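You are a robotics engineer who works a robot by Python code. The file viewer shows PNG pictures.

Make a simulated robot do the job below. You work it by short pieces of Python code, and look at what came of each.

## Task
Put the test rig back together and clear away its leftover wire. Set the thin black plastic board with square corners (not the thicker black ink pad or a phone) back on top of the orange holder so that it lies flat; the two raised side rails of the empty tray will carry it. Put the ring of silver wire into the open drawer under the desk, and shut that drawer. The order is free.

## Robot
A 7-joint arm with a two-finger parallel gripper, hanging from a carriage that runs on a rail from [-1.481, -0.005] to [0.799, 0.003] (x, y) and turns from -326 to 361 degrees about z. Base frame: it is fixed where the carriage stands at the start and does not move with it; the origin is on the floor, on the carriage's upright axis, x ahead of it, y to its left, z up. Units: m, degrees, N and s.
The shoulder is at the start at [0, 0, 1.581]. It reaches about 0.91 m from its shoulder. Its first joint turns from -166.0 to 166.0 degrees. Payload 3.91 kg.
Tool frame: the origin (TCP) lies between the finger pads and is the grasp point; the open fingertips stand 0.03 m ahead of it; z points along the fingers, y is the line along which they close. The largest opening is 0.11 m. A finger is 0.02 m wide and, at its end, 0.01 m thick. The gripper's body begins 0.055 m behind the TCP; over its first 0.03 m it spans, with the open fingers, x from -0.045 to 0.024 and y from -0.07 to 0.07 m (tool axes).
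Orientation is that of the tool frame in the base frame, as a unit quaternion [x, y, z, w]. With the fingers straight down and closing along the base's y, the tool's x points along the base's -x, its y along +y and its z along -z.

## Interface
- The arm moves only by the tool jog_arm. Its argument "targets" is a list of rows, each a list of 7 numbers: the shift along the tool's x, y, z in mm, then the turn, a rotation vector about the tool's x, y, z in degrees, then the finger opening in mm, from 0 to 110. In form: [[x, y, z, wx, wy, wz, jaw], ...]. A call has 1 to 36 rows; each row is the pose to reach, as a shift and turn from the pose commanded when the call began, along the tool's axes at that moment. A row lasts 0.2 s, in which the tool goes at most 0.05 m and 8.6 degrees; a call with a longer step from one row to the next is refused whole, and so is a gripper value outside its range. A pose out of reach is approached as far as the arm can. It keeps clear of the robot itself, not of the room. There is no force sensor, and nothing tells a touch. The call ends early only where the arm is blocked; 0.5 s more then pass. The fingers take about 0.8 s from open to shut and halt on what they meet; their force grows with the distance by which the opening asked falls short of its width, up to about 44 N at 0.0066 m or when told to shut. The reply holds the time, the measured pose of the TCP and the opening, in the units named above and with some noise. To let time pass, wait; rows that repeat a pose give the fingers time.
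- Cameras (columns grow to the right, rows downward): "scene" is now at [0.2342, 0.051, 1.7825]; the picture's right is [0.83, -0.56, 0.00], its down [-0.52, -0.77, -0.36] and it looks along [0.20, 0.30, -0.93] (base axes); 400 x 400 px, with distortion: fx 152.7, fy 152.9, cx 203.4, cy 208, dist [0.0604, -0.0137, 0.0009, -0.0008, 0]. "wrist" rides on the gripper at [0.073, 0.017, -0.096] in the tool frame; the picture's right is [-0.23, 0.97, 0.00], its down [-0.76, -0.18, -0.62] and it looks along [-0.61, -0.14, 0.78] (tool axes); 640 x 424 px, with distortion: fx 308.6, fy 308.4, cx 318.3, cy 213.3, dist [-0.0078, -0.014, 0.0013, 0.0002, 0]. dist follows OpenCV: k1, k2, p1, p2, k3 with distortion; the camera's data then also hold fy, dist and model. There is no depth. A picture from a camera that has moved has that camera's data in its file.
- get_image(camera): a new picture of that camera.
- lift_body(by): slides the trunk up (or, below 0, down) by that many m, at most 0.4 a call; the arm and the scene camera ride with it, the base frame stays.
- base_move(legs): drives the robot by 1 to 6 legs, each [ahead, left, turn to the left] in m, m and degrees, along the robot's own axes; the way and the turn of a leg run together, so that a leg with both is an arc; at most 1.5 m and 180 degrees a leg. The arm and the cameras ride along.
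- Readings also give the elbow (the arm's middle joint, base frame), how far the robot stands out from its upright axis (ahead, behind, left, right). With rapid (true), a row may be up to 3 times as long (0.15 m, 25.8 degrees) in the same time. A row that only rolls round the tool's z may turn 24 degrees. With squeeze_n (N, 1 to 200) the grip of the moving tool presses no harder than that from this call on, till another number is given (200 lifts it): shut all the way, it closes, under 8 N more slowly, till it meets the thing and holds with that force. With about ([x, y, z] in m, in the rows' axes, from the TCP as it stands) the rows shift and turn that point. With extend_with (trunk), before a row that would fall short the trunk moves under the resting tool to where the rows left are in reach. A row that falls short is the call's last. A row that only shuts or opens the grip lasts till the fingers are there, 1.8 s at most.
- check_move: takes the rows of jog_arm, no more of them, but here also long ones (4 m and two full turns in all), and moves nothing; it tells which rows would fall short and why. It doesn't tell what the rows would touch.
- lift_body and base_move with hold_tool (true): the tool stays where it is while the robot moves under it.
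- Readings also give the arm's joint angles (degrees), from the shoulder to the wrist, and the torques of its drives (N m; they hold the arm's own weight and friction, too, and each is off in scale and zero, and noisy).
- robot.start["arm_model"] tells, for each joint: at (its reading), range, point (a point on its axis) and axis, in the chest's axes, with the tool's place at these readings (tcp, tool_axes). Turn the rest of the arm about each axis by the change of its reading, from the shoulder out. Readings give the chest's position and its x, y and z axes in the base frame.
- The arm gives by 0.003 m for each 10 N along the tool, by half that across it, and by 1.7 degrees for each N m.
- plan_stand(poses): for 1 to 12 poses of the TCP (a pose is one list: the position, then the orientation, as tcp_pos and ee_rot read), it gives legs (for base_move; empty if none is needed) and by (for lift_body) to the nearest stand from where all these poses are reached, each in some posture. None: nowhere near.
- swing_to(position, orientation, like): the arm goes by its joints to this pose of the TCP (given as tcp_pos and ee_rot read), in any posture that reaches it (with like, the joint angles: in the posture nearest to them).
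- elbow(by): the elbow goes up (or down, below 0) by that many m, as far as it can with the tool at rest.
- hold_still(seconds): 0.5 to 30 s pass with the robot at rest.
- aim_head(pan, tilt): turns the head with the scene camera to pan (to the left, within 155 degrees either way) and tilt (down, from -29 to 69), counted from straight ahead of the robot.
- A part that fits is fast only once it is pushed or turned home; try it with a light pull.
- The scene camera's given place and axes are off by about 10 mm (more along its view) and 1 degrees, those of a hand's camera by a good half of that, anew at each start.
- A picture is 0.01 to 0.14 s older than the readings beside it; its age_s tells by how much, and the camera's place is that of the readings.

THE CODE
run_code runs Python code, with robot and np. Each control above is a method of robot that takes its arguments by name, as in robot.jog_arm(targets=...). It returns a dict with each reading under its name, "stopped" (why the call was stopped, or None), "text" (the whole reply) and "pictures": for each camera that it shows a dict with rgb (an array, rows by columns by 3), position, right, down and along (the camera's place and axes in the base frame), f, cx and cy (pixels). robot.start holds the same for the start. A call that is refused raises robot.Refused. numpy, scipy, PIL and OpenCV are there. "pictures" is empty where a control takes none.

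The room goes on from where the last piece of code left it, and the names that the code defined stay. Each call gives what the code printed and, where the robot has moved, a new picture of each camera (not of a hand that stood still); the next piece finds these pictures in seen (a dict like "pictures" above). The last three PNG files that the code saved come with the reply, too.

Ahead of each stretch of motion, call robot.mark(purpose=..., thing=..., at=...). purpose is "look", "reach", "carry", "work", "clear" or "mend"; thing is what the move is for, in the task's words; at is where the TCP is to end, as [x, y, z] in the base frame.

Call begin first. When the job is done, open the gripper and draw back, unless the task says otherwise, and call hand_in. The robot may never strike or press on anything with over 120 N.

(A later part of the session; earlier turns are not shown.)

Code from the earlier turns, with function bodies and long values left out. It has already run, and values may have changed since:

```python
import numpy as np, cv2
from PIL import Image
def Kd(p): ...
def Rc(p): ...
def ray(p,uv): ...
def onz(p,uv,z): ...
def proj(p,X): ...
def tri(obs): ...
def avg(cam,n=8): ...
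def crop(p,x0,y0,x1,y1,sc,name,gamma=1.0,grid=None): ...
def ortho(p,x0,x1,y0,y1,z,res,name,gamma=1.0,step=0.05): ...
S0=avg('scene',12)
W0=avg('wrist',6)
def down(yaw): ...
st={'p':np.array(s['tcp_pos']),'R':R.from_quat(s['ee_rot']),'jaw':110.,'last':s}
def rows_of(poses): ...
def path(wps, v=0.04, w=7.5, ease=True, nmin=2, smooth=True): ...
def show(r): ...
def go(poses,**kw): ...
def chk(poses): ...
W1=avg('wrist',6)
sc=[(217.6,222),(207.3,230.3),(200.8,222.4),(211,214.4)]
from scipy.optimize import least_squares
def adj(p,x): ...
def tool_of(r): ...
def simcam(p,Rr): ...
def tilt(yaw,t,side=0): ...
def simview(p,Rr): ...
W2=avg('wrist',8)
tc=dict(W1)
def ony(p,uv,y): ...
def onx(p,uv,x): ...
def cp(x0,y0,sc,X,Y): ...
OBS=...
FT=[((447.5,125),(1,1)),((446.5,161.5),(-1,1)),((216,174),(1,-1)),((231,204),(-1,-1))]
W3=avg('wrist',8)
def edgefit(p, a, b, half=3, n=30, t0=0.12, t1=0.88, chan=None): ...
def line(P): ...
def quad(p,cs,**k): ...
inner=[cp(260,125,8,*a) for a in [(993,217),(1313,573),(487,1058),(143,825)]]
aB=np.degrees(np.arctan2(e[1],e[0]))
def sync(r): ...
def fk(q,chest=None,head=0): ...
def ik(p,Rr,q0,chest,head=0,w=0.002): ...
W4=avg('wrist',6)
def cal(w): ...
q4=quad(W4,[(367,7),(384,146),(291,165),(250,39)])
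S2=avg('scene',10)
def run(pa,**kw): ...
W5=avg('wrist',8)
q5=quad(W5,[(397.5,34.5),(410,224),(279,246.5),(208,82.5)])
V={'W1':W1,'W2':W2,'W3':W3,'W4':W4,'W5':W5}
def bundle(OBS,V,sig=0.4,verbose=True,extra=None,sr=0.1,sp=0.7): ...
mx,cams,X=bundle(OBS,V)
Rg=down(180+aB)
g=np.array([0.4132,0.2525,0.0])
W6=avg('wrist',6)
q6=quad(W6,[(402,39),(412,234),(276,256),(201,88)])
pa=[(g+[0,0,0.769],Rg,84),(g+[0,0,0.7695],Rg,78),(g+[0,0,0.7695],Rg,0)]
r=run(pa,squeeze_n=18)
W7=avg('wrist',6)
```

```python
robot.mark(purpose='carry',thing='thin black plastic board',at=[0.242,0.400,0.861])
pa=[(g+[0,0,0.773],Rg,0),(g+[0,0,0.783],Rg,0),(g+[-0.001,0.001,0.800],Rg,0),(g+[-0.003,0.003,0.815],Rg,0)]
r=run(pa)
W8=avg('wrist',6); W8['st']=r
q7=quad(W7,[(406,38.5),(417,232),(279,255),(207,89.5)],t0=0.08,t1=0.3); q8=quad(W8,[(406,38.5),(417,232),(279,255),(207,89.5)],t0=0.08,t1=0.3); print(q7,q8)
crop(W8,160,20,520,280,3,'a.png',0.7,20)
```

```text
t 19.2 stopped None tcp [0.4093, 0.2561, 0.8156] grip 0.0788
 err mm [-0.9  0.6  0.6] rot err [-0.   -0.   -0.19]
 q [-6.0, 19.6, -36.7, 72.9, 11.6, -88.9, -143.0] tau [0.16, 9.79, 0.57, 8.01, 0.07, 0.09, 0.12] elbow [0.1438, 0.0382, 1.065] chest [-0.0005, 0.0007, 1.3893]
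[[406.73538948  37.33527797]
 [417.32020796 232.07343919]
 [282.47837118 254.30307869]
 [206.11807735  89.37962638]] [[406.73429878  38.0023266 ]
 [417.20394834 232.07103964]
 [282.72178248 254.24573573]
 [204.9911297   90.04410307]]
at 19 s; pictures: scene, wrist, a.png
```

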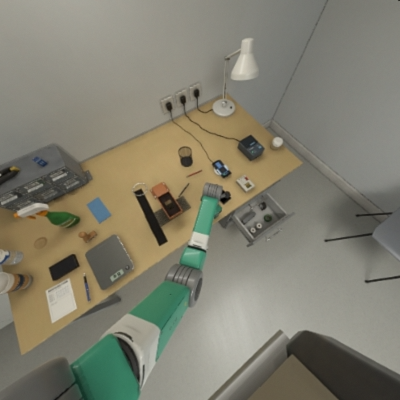

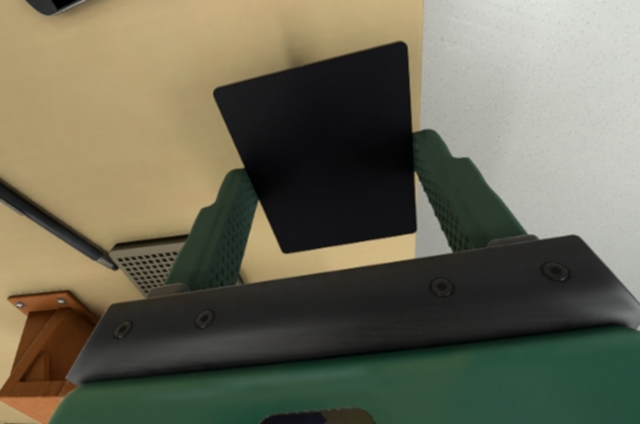

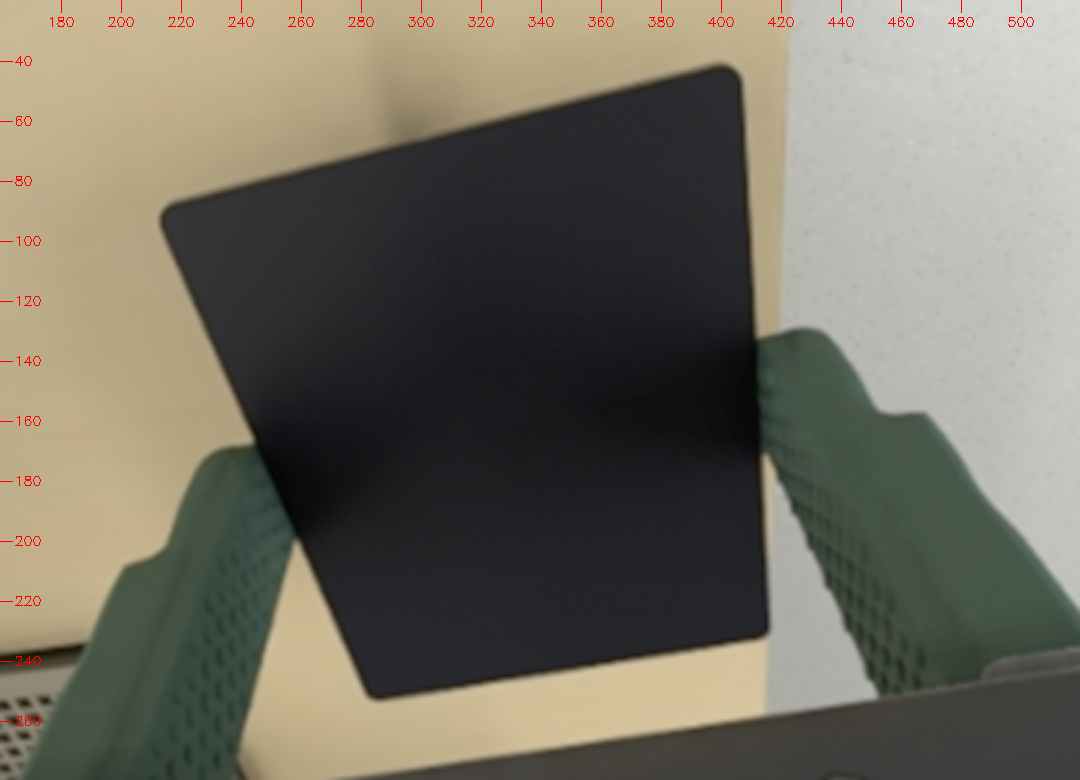

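```python
Rp=down(179.6)
pa=path([([0.395,0.27,0.875],down(183),0),([0.32,0.335,0.903],down(181),0),([0.242,0.400,0.888],Rp,0)],v=0.032)
print(len(pa)); r=run(pa)
W9=avg('wrist',8); W9['st']=r; S3=avg('scene',6)
crop(W9,0,0,640,424,2,'a.png',0.7,40)
```

```text
11
t 21.9 stopped None tcp [0.24, 0.3972, 0.8873] grip 0.0788
 err mm [-2.  -2.8 -0.7] rot err [-0.11  0.11 -0.06]
 q [-25.1, 17.5, -42.8, 88.9, 12.1, -101.8, -110.4] tau [0.88, 8.45, 0.66, 8.78, -0.12, 0.13, 0.05] elbow [0.1109, 0.0801, 1.0598] chest [-0.0007, 0.0006, 1.3893]
at 22 s; pictures: scene, wrist, a.png
```

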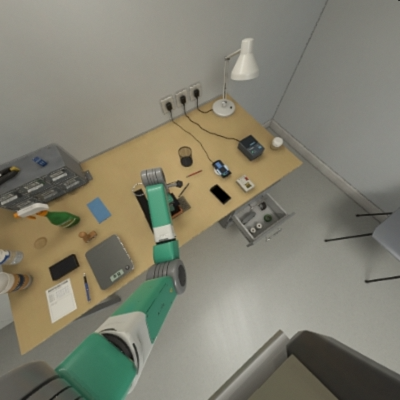

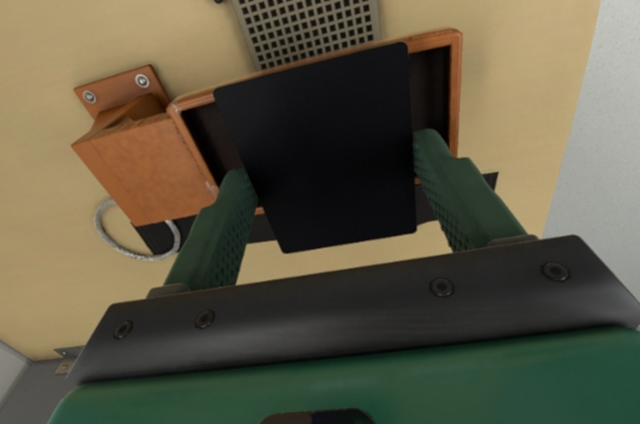

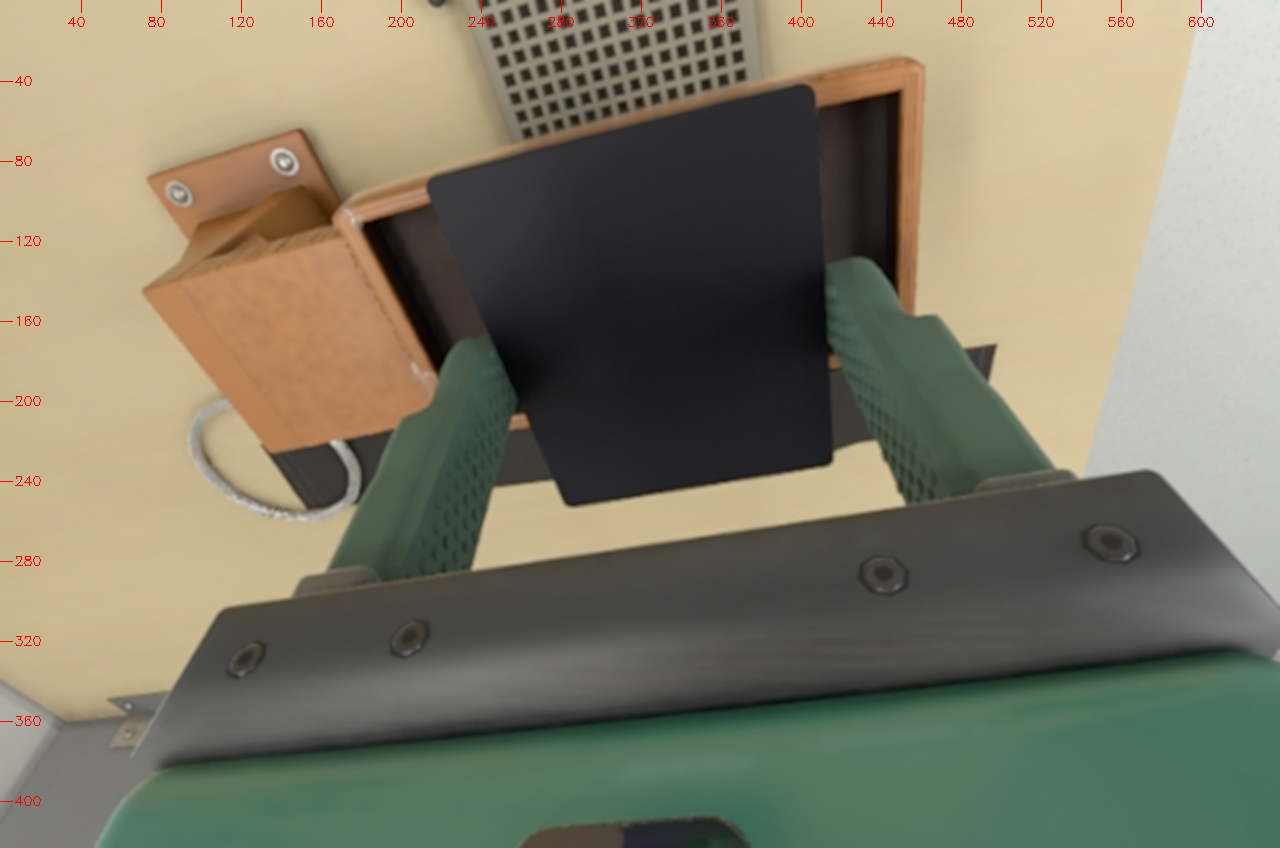

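```python
crop(W9,60,50,280,270,6,'a.png',0.8,10)
crop(W9,380,15,510,200,6,'b.png',0.7,10)
c9=cal(W9)
for nm,a,b in [('in0',inner[0],(449.5,46.3)),('in3',inner[3],(181,111.8))]:
    print(nm,tri([(cams['W2'],a),(c9,b)]))
print(proj(c9,[X['screw1'],X['screw2'],X['coltop']]))
```

```text
in0 (array([0.27546569, 0.33239849, 0.83028715]), [array([0.1, 0. ]), array([-0.1, -0.1])])
in3 (array([0.2775512 , 0.464724  , 0.83237204]), [array([ 0.5, -0.1]), array([-1.1, -0.3])])
[[139.89072723  80.61241882]
 [ 88.48517871  97.7303121 ]
 [ 68.97538473 145.15003949]]
at 22 s; pictures: a.png, b.png
```

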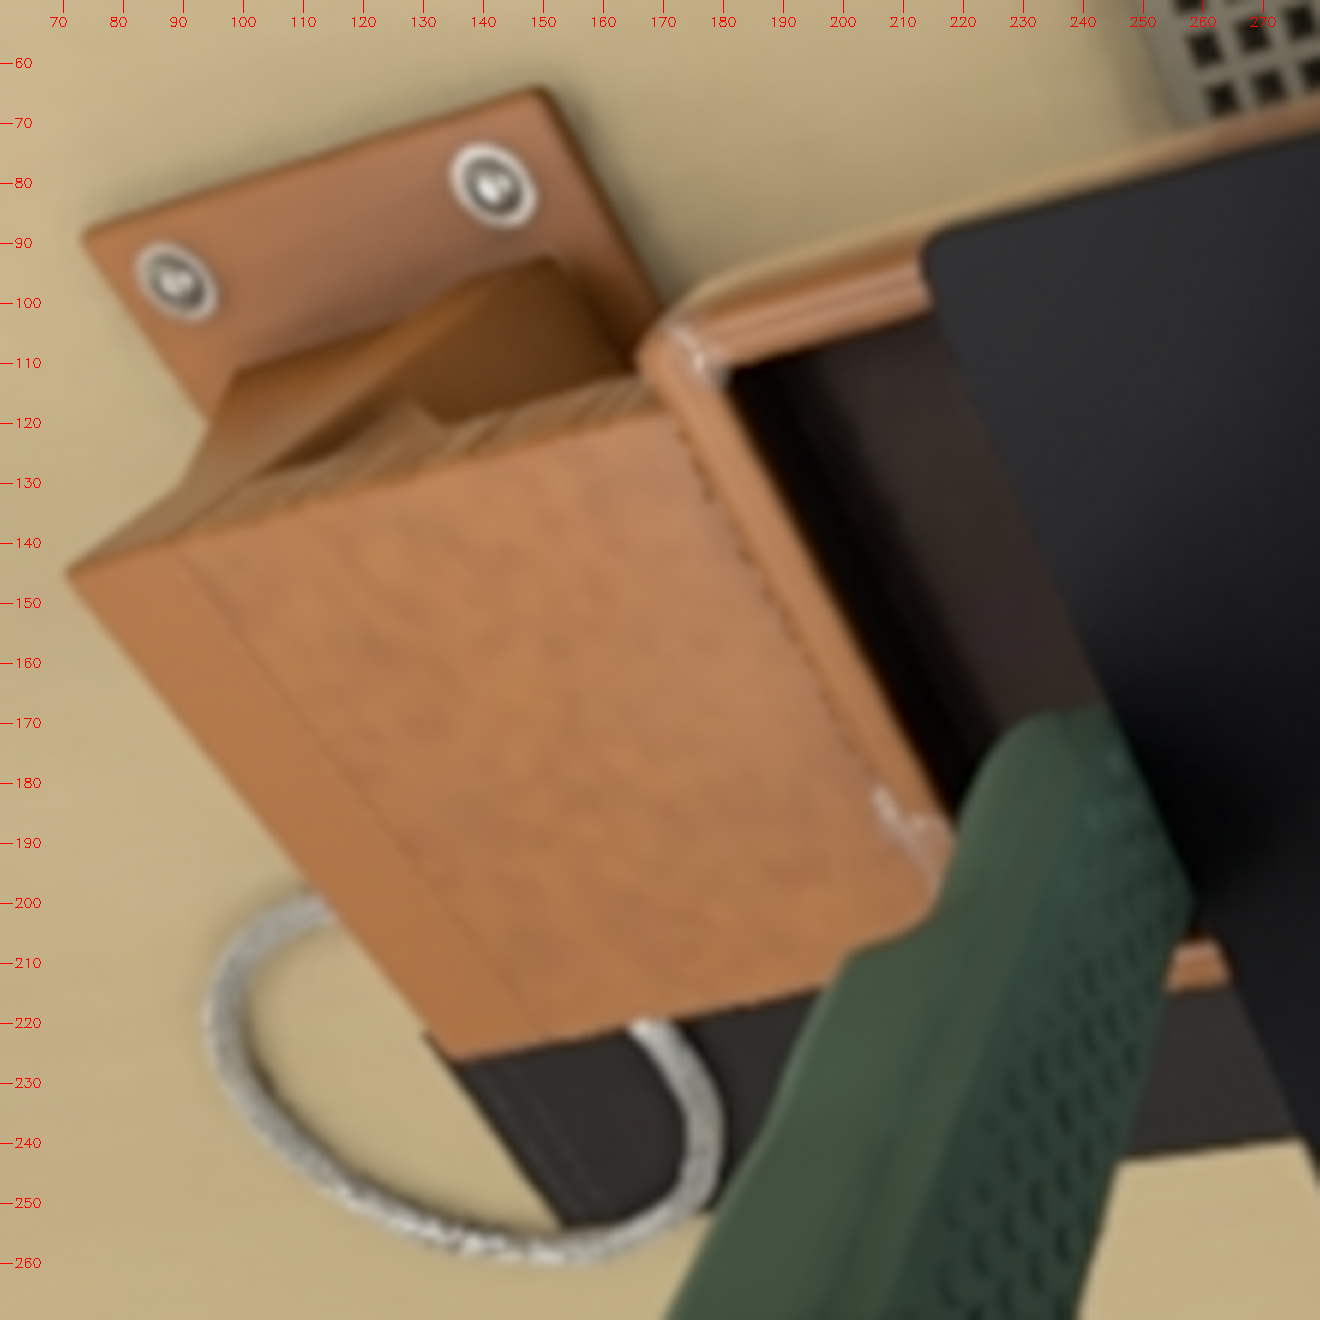

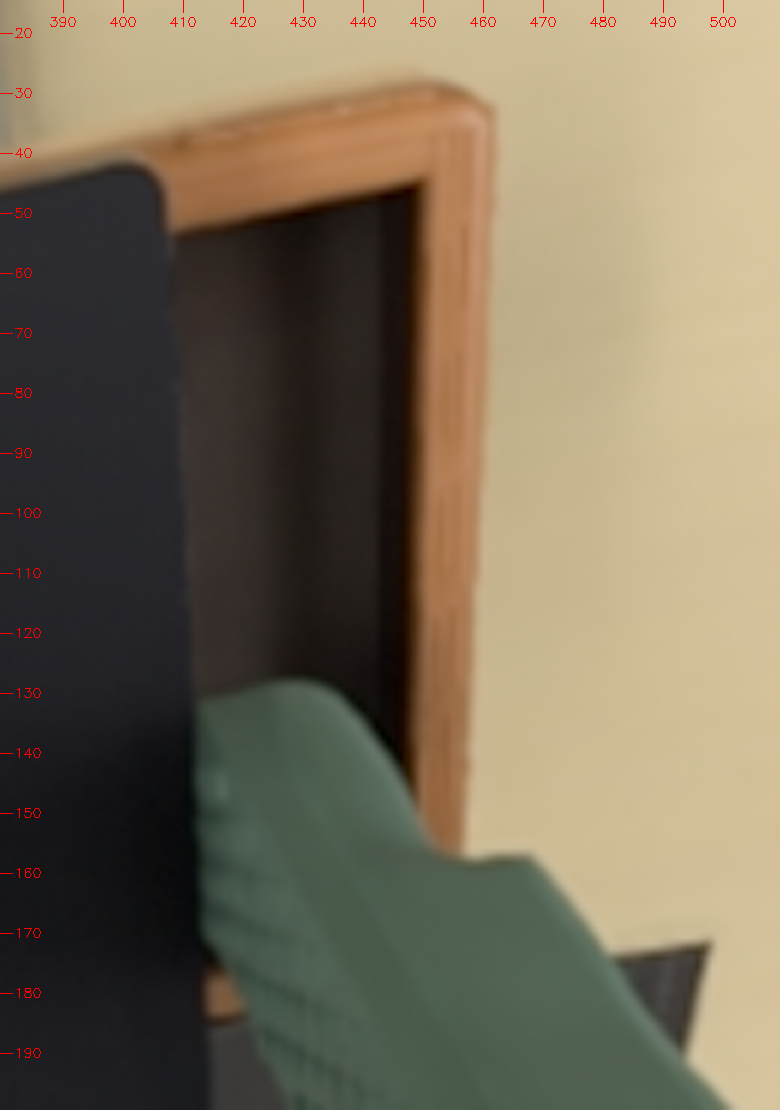

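```python
pts=onz(c9,[(449.7,45),(181,111.8),(259,206.3),(416,176.5),(259,214),(416,184)],0.831); print(pts.round(4))
q9=quad(W8,[(406,38.5),(417,232),(279,255),(207,89.5)],t0=0.1,t1=0.9)
Bh=onz(c9,q9,0.8873-0.0285); print(Bh.round(4),Bh.mean(0))
ctr=np.array([(pts[0,0]+pts[1,0]+pts[2,0]+pts[3,0])/4,(pts[0,1]+pts[1,1])/2]); d=ctr-Bh.mean(0)[:2]; print(ctr,d)
d=np.clip(d,-0.004,0.004); t=st['p'][:2]+d
pa=[(np.r_[t,0.878],Rp,0),(np.r_[t,0.869],Rp,0),(np.r_[t,0.8645],Rp,0),(np.r_[t,0.862],Rp,0)]
r=run(pa)
W10=avg('wrist',6); W10['st']=r
crop(W10,120,0,520,290,3,'a.png',0.6,20)
```

```text
[[0.2761 0.3325 0.831 ]
 [0.2769 0.465  0.831 ]
 [0.2101 0.4478 0.831 ]
 [0.2093 0.3505 0.831 ]
 [0.2042 0.45   0.831 ]
 [0.204  0.3508 0.831 ]]
[[0.2891 0.3566 0.8588]
 [0.1918 0.3576 0.8588]
 [0.1926 0.4358 0.8588]
 [0.2897 0.4342 0.8588]] [0.24080625 0.39606033 0.8588    ]
[0.24310464 0.39875394] [0.00229839 0.00269361]
t 22.8 stopped None tcp [0.2445, 0.4038, 0.8641] grip 0.0788
 err mm [0.2 1.1 2.1] rot err [-0.   -0.11 -0.17]
 q [-26.0, 18.2, -42.9, 84.1, 12.4, -97.5, -110.4] tau [0.82, 7.65, 0.55, 6.42, 0.13, 0.06, 0.09] elbow [0.1102, 0.0827, 1.0624] chest [-0.0006, 0.0008, 1.3894]
at 23 s; pictures: scene, wrist, a.png
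```

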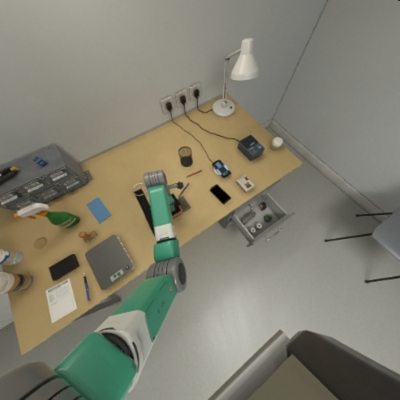

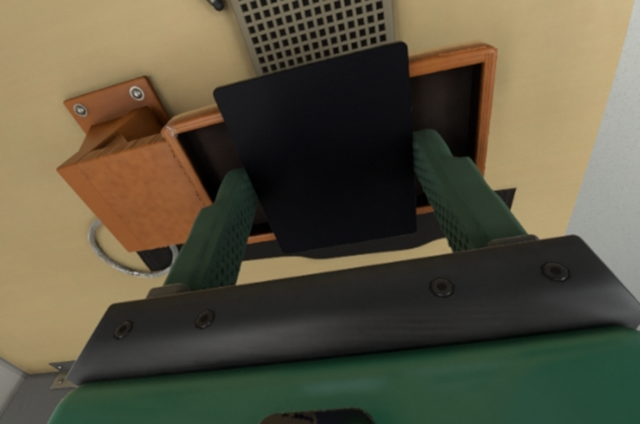

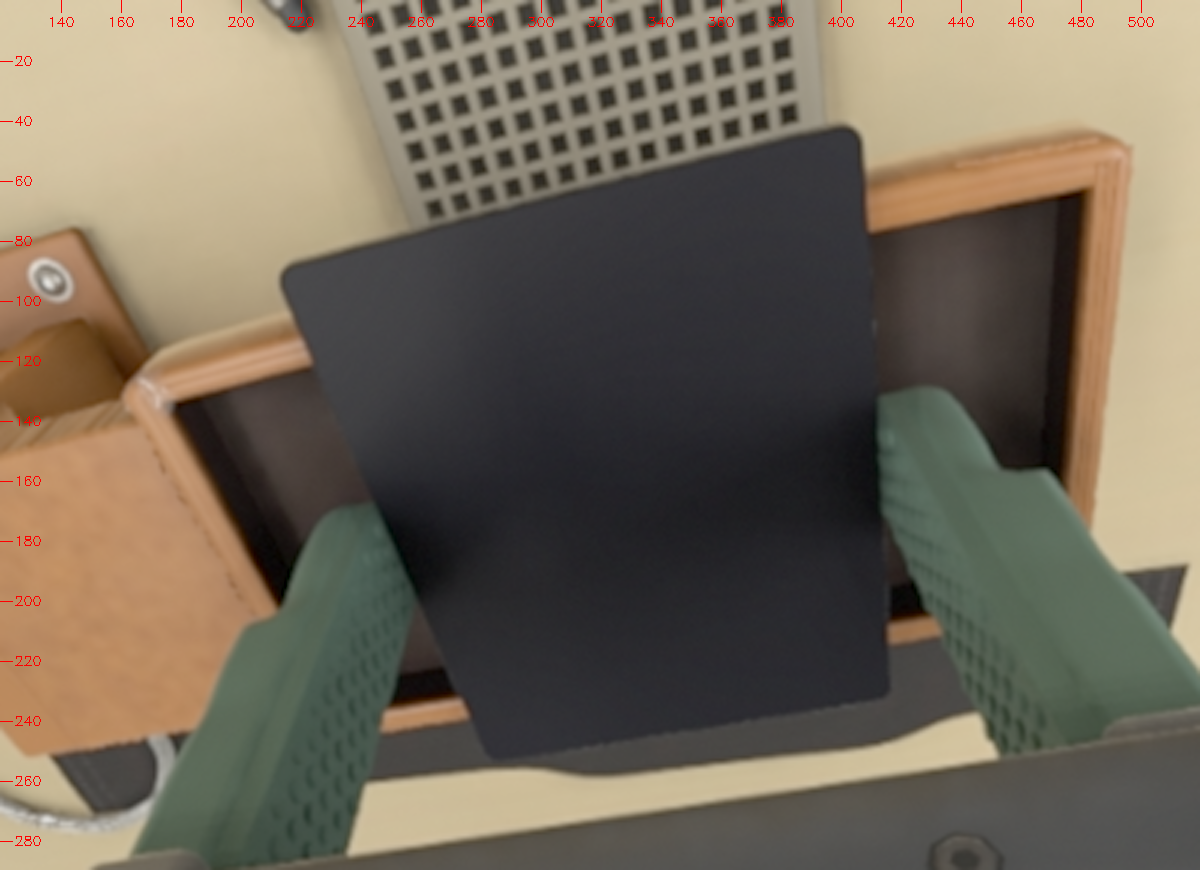

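```python
rp=[cp(60,50,6,*a) for a in [(320,903),(260,925),(225,1000),(245,1090),(330,1185),(450,1238),(560,1250),(670,1215),(705,1140),(685,1070),(645,1025)]]
def circ(P):
    A=np.c_[2*P[:,:2],np.ones(len(P))]; x=np.linalg.lstsq(A,(P[:,:2]**2).sum(1),rcond=None)[0]; rr=np.sqrt(x[2]+x[0]**2+x[1]**2)
    return x[:2].round(4),rr.round(4),((np.linalg.norm(P[:,:2]-x[:2],axis=1)-rr)*1000).round(1)
print(circ(onz(c9,rp,0.743))); print(onz(c9,[cp(60,50,6,423,1033),cp(60,50,6,565,1228)],0.74))
robot.mark(purpose='clear',thing='thin black plastic board',at=[t[0],t[1],0.93])
pa=[(np.r_[t,0.863],Rp,84),(np.r_[t,0.863],Rp,92),(np.r_[t,0.864],Rp,94),(np.r_[t,0.875],Rp,96),(np.r_[t,0.90],Rp,98),(np.r_[t+[-0.003,0.004],0.925],Rp,100),(np.r_[t+[-0.006,0.01],0.94],Rp,102)]
r=run(pa)
W11=avg('wrist',6); W11['st']=r
crop(W11,0,0,640,424,2,'a.png',0.7,40)
```

```text
(array([0.1485, 0.6238]), np.float64(0.0413), array([ 1.1,  1.1, -1.3, -1.3,  0.6,  0.4,  0. ,  0.4,  0.1, -0. , -1.2]))
[[0.16024342 0.62594951 0.74      ]
 [0.1104562  0.62918258 0.74      ]]
t 24.9 stopped None tcp [0.2388, 0.4139, 0.9401] grip 0.1019
 err mm [0.5 1.2 0.1] rot err [-0.12 -0.23 -0.17]
 q [-27.5, 21.6, -42.1, 93.1, 15.1, -108.8, -107.0] tau [0.85, 8.95, 0.78, 8.18, -0.18, 0.1, 0.06] elbow [0.1281, 0.0941, 1.0718] chest [-0.0006, 0.0007, 1.3893]
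at 25 s; pictures: scene, wrist, a.png
```

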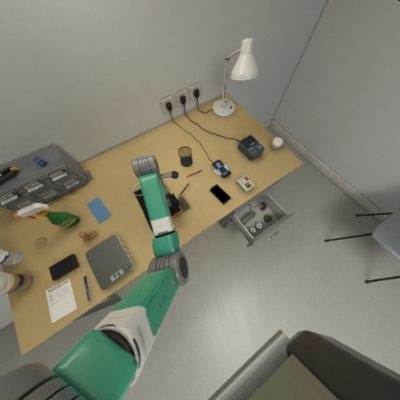

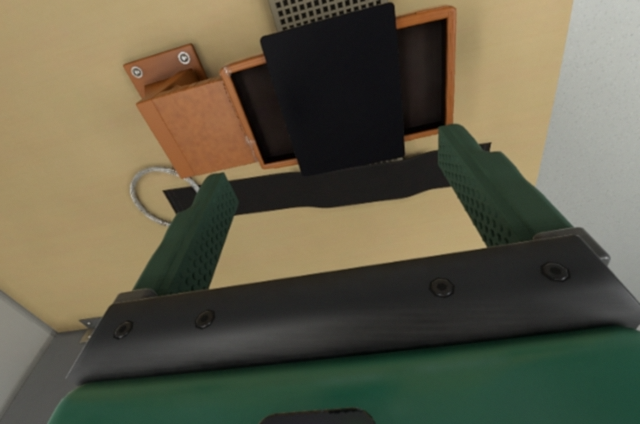

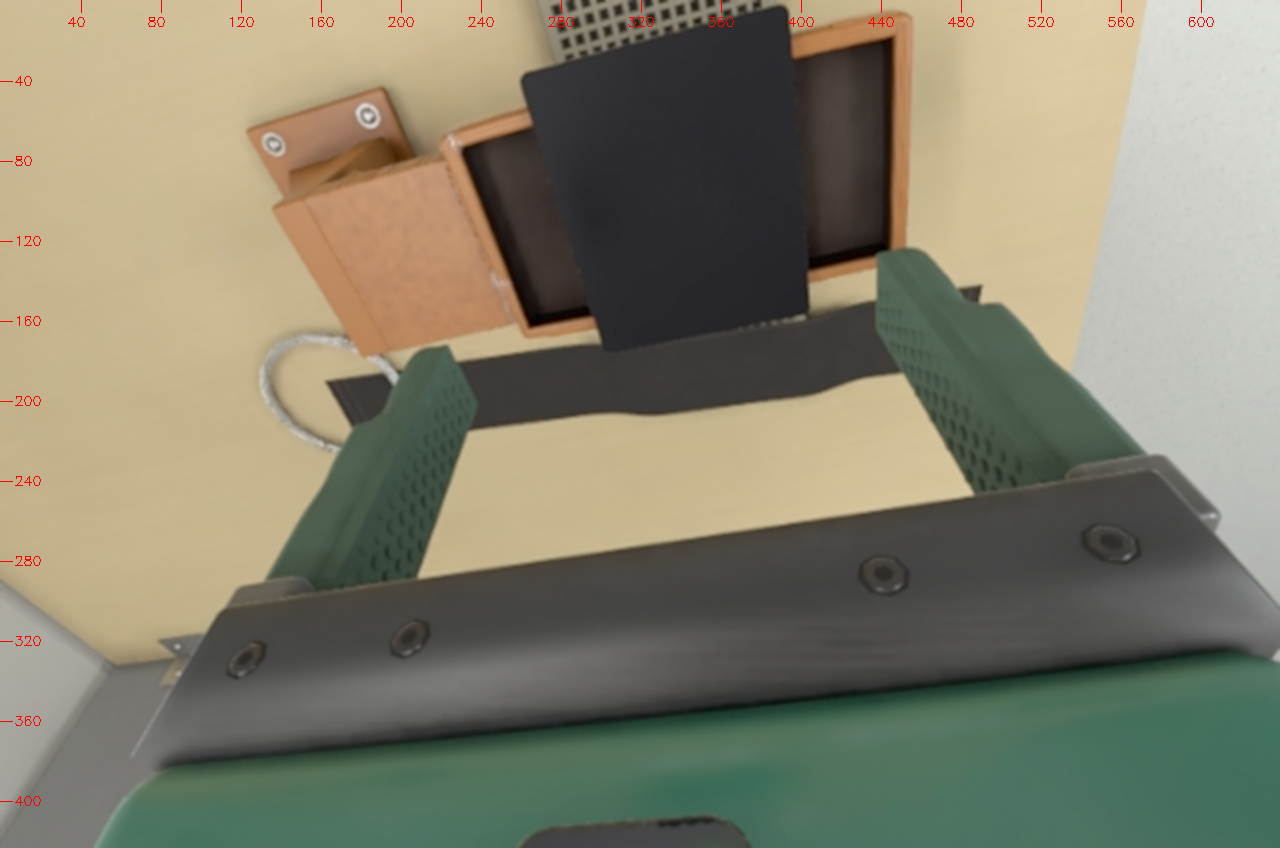

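```python
S4=avg('scene',16)
crop(S4,215,180,305,260,14,'a.png',0.8,10)
crop(S2,125,160,265,255,10,'b.png',0.8,10)
print(S0['position'],S2['position'],S4['position'])
```

```text
[0.2342 0.051  1.7825] [0.2342 0.051  1.5904] [0.2341 0.051  1.5905]
at 25 s; pictures: a.png, b.png
```

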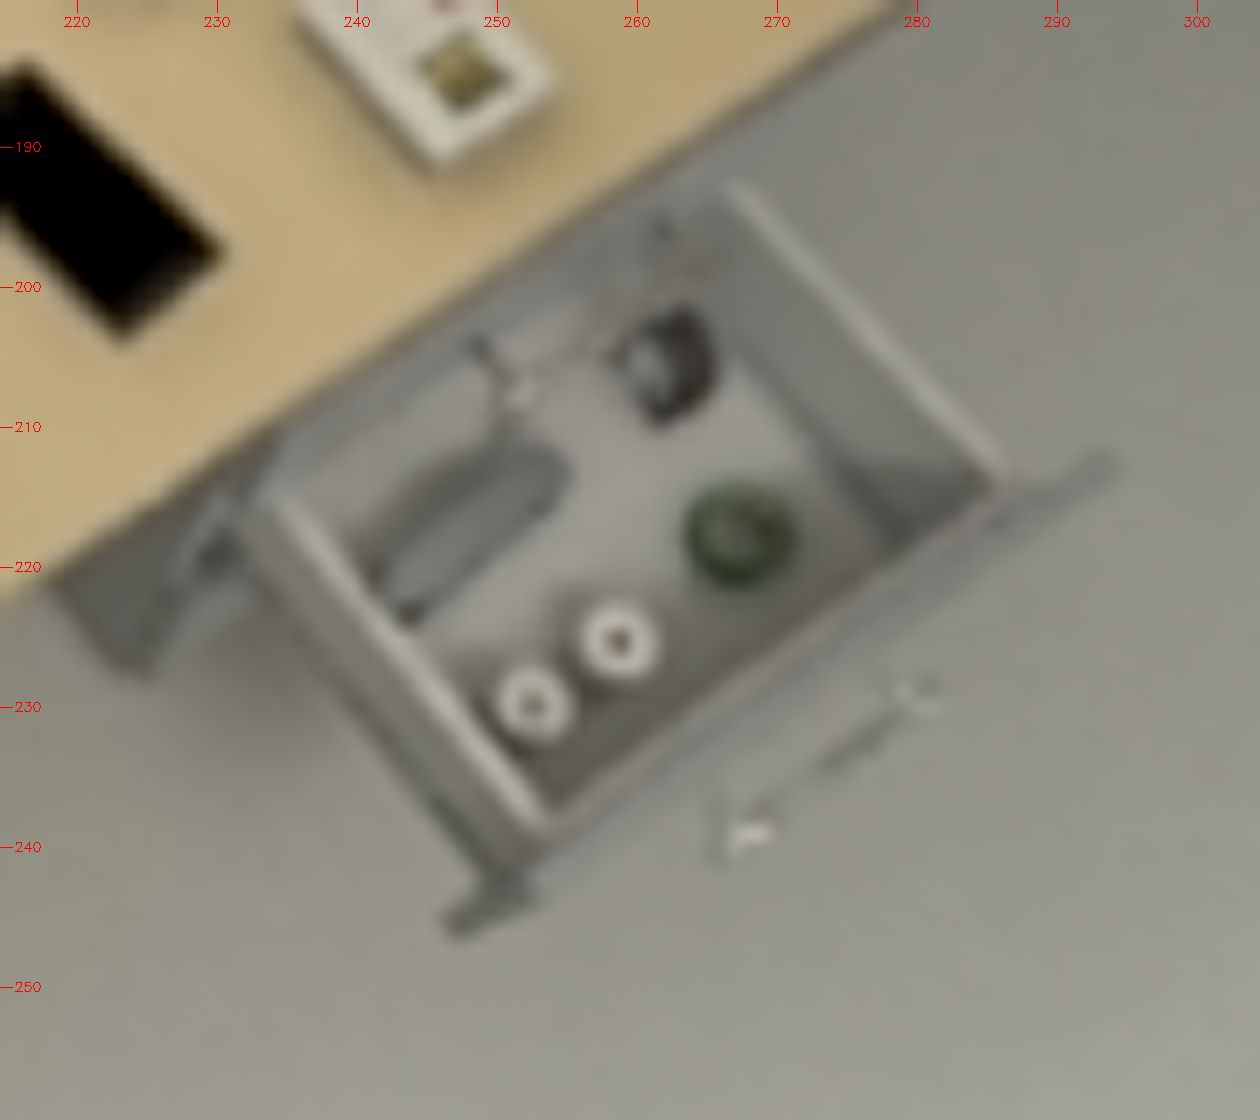

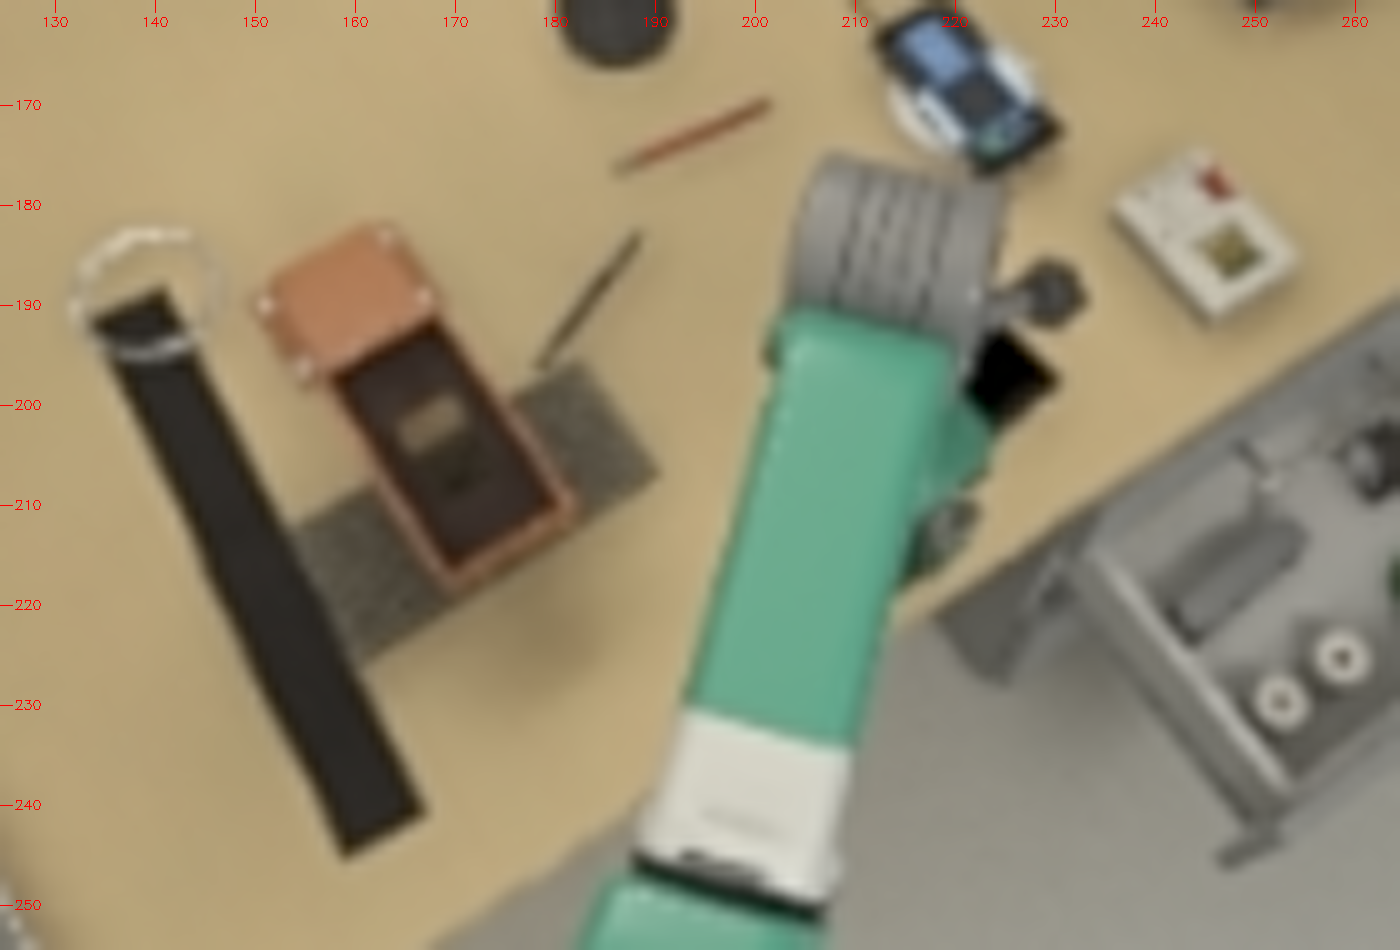

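```python
c1=cams['W1']
strapA=onz(c1,[(592.5,116.7),(626.5,125.6)],0.74); strapB=onz(c9,[cp(60,50,6,423,1033),cp(60,50,6,565,1228)],0.74)
tester=onz(c1,[(77.5,70.5),(69.5,109)],0.765)
P2=np.array([X['redend'],X['redtip'],X['gryend'],X['grytip'],strapA[0],strapA[1],strapB[0],strapB[1],[0.2761,0.3325,0.831],[0.2095,0.3335,0.831],[0.2769,0.465,0.831],tester[0],tester[1]])
U2=[cp(125,160,10,*a) for a in [(770,103),(618,171),(640,235),(541,366),(427,812),(345,862),(163,287),(90,322),(558,500),(453,572),(433,318),(1232,252),(1216,184)]]
P0=np.array([X['b0'],X['b1'],X['b2'],X['b3'],X['redend'],X['redtip'],strapA[0],strapA[1],tester[0]]); U0=sc+[(201.7,185),(188.8,190.2),(173.6,245.2),(167.2,249),cp(215,190,14,360,118)]
dpts={'spool1':[cp(215,190,14,447,627),cp(215,180,14,533,705),(425.0,83.7)],'spool2':[cp(215,190,14,521,571),cp(215,180,14,619,640),(425.6,109.1)],
 'tape':[cp(215,190,14,630,476),cp(215,180,14,741,534),(426.5,144)]}
W0c=cal(W0)
def f(x):
    a,b=adj(S0,x[:6]),adj(S2,x[:6]); e=[(proj(a,P0)-U0).ravel()/0.4,(proj(b,P2)-U2).ravel()/0.4,x[:3]/1,x[3:6]/10]
    for i,(k,v) in enumerate(dpts.items()):
        Xk=x[6+3*i:9+3*i]; e+=[(proj(a,Xk)[0]-v[0])/0.3,(proj(b,Xk)[0]-v[1])/0.3,(proj(W0c,Xk)[0]-v[2])/0.8]
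    return np.concatenate(e)
o=least_squares(f,np.r_[np.zeros(6),[0.7,0.07,0.3,0.77,0.07,0.3,0.9,0.07,0.3]],loss='soft_l1'); print(o.x[:6].round(2),o.x[6:].reshape(-1,3).round(3),o.fun.round(1))
sx=o.x[:6]; S4c=adj(S4,sx); S0c=adj(S0,sx)
for nm,a,b in [('wallL front',cp(215,180,14,545,825),cp(350,0,4,225,277)),('wallR front',cp(215,180,14,1003,467),cp(350,0,4,260,770)),('frontR top',cp(215,180,14,1115,462),cp(350,0,4,240,842)),('frontL top',cp(215,180,14,520,905),cp(350,0,4,200,227)),('frontL bot',cp(215,180,14,450,932),cp(350,0,4,142,170)),
   ('handle postL',cp(215,180,14,748,833),cp(350,0,4,115,450)),('handle postR',cp(215,180,14,907,692),cp(350,0,4,135,620)),('upper postL',cp(215,180,14,519,397),cp(350,0,4,632,450))]:
    print(nm,tri([(S4c,a),(W0c,b)]))
```

```text
[-0.71  0.15  0.44 -5.68 15.68  5.17] [[0.7   0.044 0.365]
 [0.767 0.045 0.361]
 [0.885 0.054 0.329]] [ 1.8  0.9 -0.3  1.9 -1.8 -0.5  0.3 -1.4 -0.4 -0.4  0.1  0.4  0.8 -0.1
 -0.5  0.3  0.1  0.4 -0.8  0.6 -0.5 -0.5 -0.7 -0.3 -0.4 -0.1  0.8  0.1
 -0.  -0.5  1.3 -0.9 -0.  -0.4  1.   1.5 -1.   0.4  0.7 -0.6 -0.4  0.5
 -0.3  0.3 -0.7  0.1  0.4 -0.6  1.6  0.5 -0.2  0.1  0.3 -0.3 -0.1 -0.2
  0.  -0.   0.1 -0.  -0.  -0.1  0.4 -0.2  0.1 -0.   0.  -0.4]
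wallL front (array([ 0.6406542 , -0.0095872 ,  0.41521196]), [array([-0.1,  0.1]), array([0.1, 0.3])])
wallR front (array([ 1.00142146, -0.0001162 ,  0.39346485]), [array([ 0., -0.]), array([ 0. , -0.1])])
frontR top (array([ 1.01052442, -0.02938155,  0.45911029]), [array([ 0.2, -0. ]), array([ 0.1, -0.4])])
frontL top (array([ 0.59578207, -0.02999874,  0.45320173]), [array([ 0.5, -0.6]), array([-1. , -2.6])])
frontL bot (array([ 0.60261868, -0.031238  ,  0.28326036]), [array([ 0.1, -0.1]), array([-0.2, -0.4])])
handle postL (array([ 0.74281819, -0.07641324,  0.37597335]), [array([-0.2,  0.1]), array([0.2, 0.7])])
handle postR (array([ 0.89841586, -0.07157564,  0.32292311]), [array([-0.3,  0.1]), array([0. , 0.8])])
upper postL (array([0.74195336, 0.17287823, 0.51725089]), [array([ 0.1, -0.1]), array([-0. , -0.3])])
at 25 s; pictures: none, as the robot has not moved
```

```python
a=ortho(S4c,0.56,1.08,-0.10,0.32,0.315,0.0008,None,0.8,0.05); b=ortho(W0c,0.56,1.08,-0.10,0.32,0.315,0.0008,None,0.8,0.05)
Image.fromarray(np.hstack([a,b])).save('a.png')
```

```text
at 25 s; pictures: a.png
```

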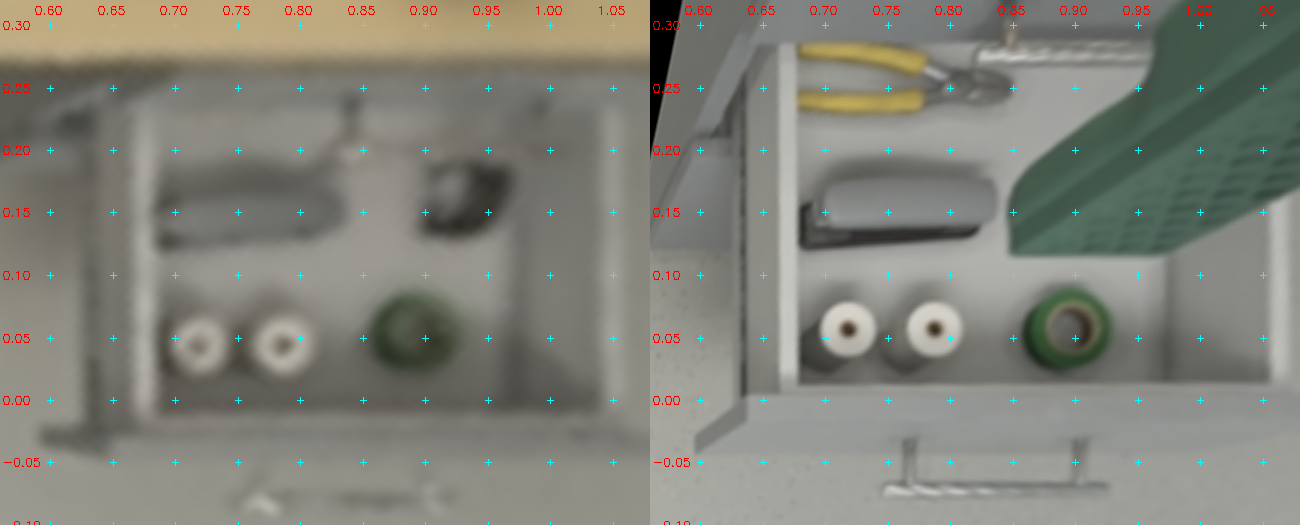

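```python
robot.mark(purpose='reach',thing='ring of silver wire',at=[0.1485,0.624,0.771])
pa=path([([0.1485,0.622,0.975],down(90),108)])
print(len(pa)); r=run(pa)
W12=avg('wrist',8); W12['st']=r
crop(W12,200,0,480,200,4,'a.png',0.8,20)
```

```text
14
t 28.2 stopped None tcp [0.1488, 0.6219, 0.9742] grip 0.1059
 err mm [ 0.3 -0.1 -0.8] rot err [ 0.08 -0.08  0.  ]
 q [-67.8, 50.2, -21.6, 46.5, 16.4, -94.3, -6.6] tau [0.84, 14.95, 0.77, 8.24, 0.07, 0.01, 0.07] elbow [0.0996, 0.2776, 1.1888] chest [-0.0006, 0.0008, 1.3893]
at 28 s; pictures: scene, wrist, a.png
```

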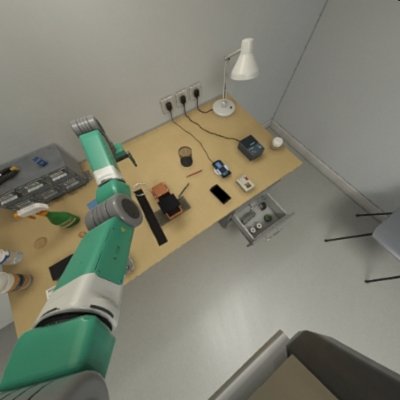

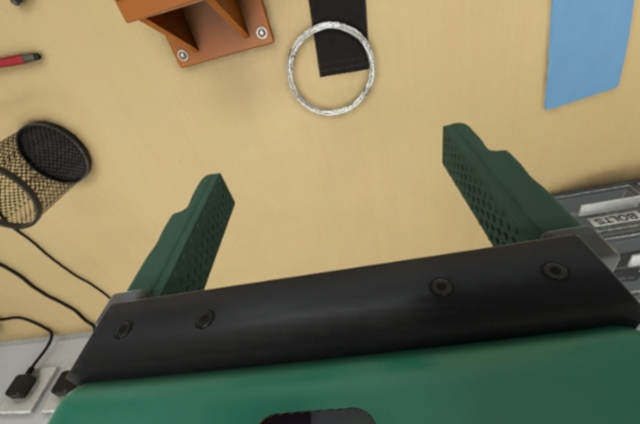

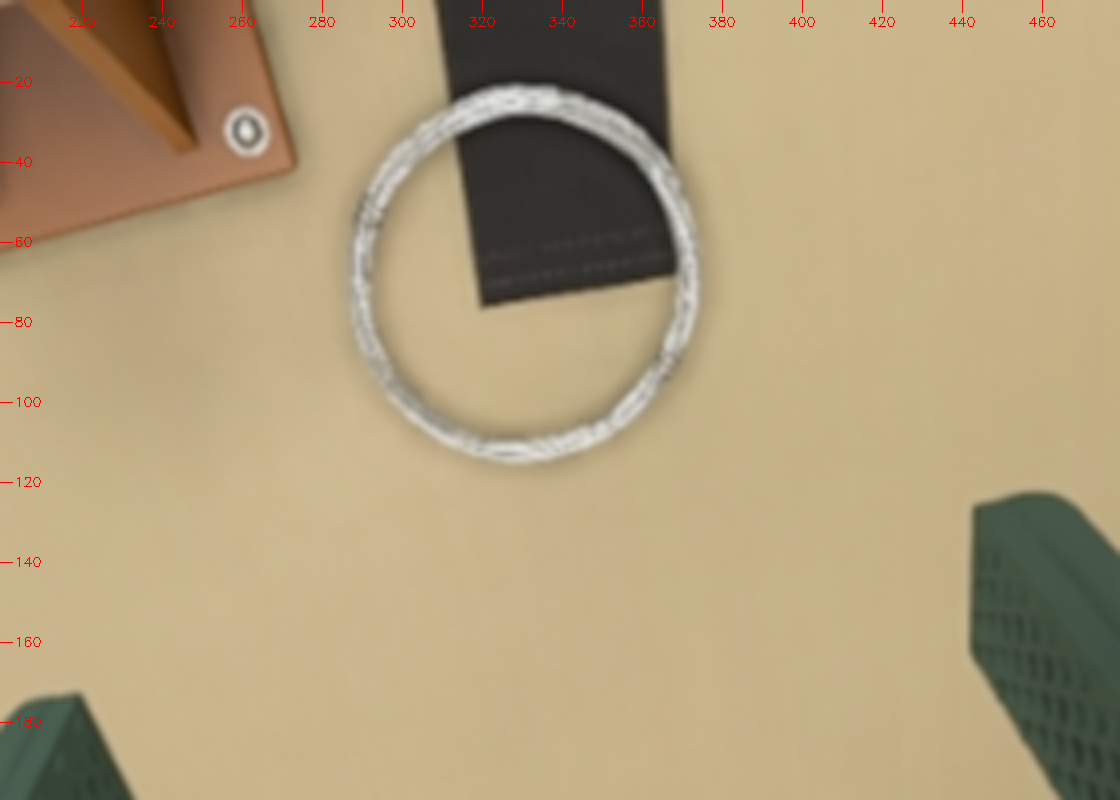

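```python
c12=cal(W12)
rp=[cp(200,0,4,*a) for a in [(525,100),(620,127),(675,200),(688,280),(665,370),(600,432),(520,451),(430,418),(375,350),(361,270),(390,180),(450,122)]]
print(circ(onz(c12,rp,0.743))); print(onz(c12,[cp(200,0,4,481,308),cp(200,0,4,675,274),cp(200,0,4,297,167)],0.741))
r=robot.lift_body(by=-0.17); st['p']=st['p']+[0,0,r['chest position'][2]-st['last']['chest position'][2]]; st['last']=r; show(r)
W13=avg('wrist',8); W13['st']=r
crop(W13,160,20,500,280,4,'a.png',0.8,20)
```

```text
(array([0.1443, 0.6288]), np.float64(0.0414), array([ 0.2,  0.4, -0.4, -0.8,  0.4,  0.4,  0.1, -0.5,  0. ,  0. , -0. ,
        0. ]))
[[0.15636867 0.63100091 0.741     ]
 [0.10714123 0.6341347  0.741     ]
 [0.19190839 0.58948982 0.741     ]]
t 31.0 stopped None tcp [0.1493, 0.6223, 0.8048] grip 0.1059
 err mm [0.8 0.3 1.6] rot err [ 0.24 -0.08  0.08]
 q [-68.0, 50.1, -21.2, 46.8, 16.1, -94.6, -6.8] tau [1.03, 15.41, 0.55, 8.29, -0.09, -0.01, 0.08] elbow [0.0964, 0.2814, 1.0189] chest [-0.001, -0.0009, 1.2175]
at 31 s; pictures: scene, wrist, a.png
```

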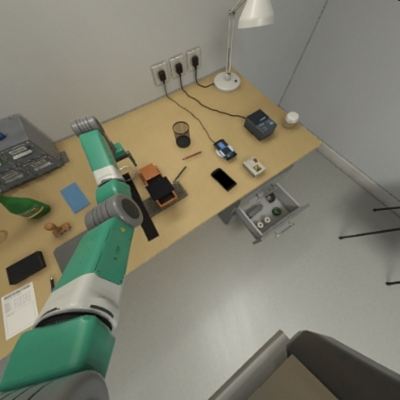

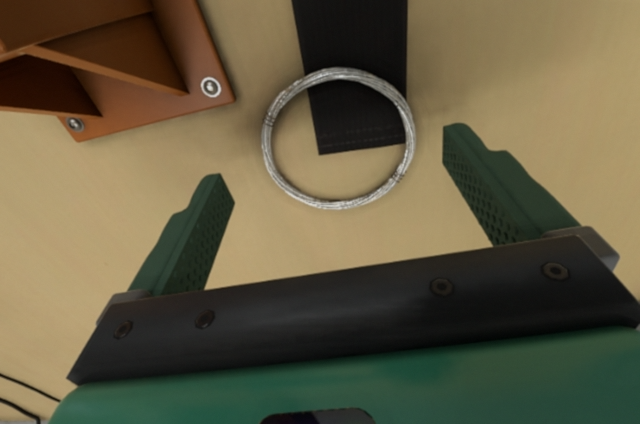

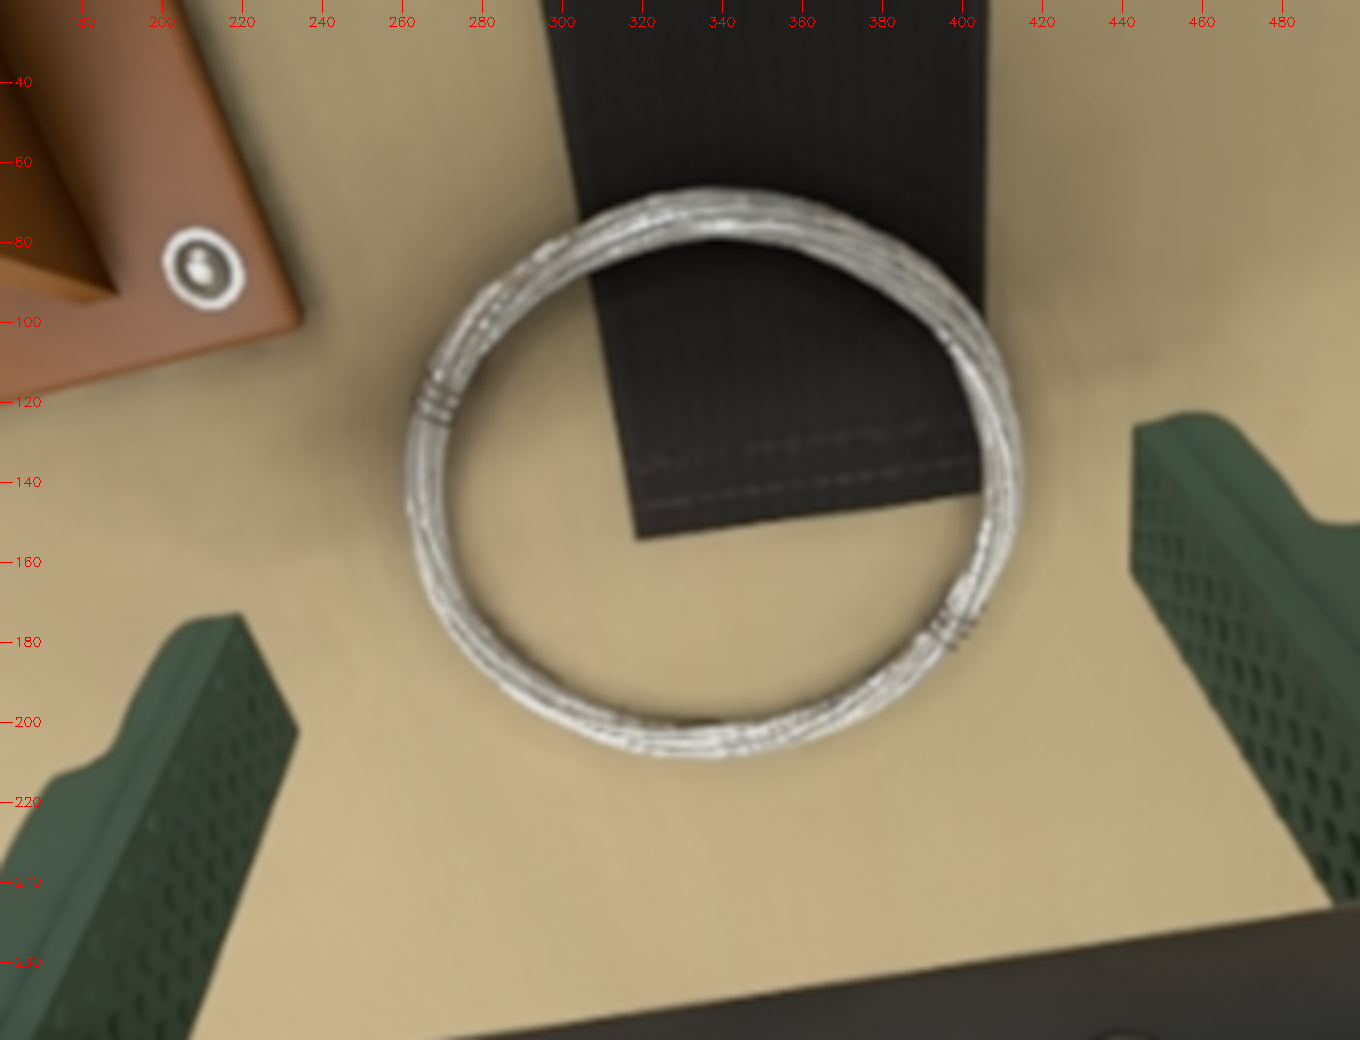

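```python
c13=cal(W13)
rp2=[cp(160,20,4,*a) for a in [(720,213),(850,243),(955,330),(1000,450),(985,570),(900,680),(800,728),(700,740),(590,725),(490,660),(430,540),(430,420),(490,310),(600,240)]]
for z in (0.742,0.744,0.746): print(z,circ(onz(c13,rp2,z)),circ(onz(c12,rp,z))[:2])
print(tri([(c12,cp(200,0,4,481,308)),(c13,cp(160,20,4,637,541))]), tri([(c12,cp(200,0,4,247,131)),(c13,cp(160,20,4,203,268))]))
cr=circ(onz(c13,rp2,0.744))[0]; sync(r); st['R']=down(90)
Rr=down(87)
pa=[(np.r_[cr*0.5+st['p'][:2]*0.5,0.797],down(88.5),106),(np.r_[cr,0.785],Rr,105),(np.r_[cr,0.776],Rr,104),(np.r_[cr,0.7715],Rr,102)]
r=run(pa)
W14=avg('wrist',6); W14['st']=r
crop(W14,160,20,500,280,4,'a.png',0.8,20)
```

```text
0.742 (array([0.1444, 0.6276]), np.float64(0.0415), array([ 0.1, -0.2, -0.3, -0.2,  0.5,  0.7, -0.2, -1. ,  0.2,  0.4, -0.4,
        0.2,  0.4, -0.2])) (array([0.1443, 0.629 ]), np.float64(0.0415))
0.744 (array([0.1443, 0.6266]), np.float64(0.041), array([ 0.1, -0.2, -0.3, -0.2,  0.5,  0.7, -0.2, -0.9,  0.2,  0.4, -0.4,
        0.2,  0.4, -0.2])) (array([0.1443, 0.6285]), np.float64(0.0412))
0.746 (array([0.1442, 0.6256]), np.float64(0.0405), array([ 0.1, -0.2, -0.3, -0.2,  0.5,  0.7, -0.2, -0.9,  0.2,  0.3, -0.4,
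        0.2,  0.4, -0.2])) (array([0.1442, 0.628 ]), np.float64(0.041))
(array([0.15662113, 0.63256621, 0.735119  ]), [array([0.1, 0. ]), array([-0.2, -0. ])]) (array([0.20131607, 0.57929379, 0.74007091]), [array([-0.2, -0.3]), array([0.5, 0.5])])
t 32.2 stopped None tcp [0.144, 0.627, 0.7712] grip 0.102
 err mm [-0.3  0.4 -0.3] rot err [0.   0.16 0.  ]
 q [-70.3, 52.0, -20.5, 37.3, 16.0, -87.6, -4.5] tau [0.9, 15.39, 0.28, 8.3, -0.1, -0.03, 0.12] elbow [0.0886, 0.29, 1.0303] chest [-0.001, -0.0009, 1.2175]
at 32 s; pictures: scene, wrist, a.png
```

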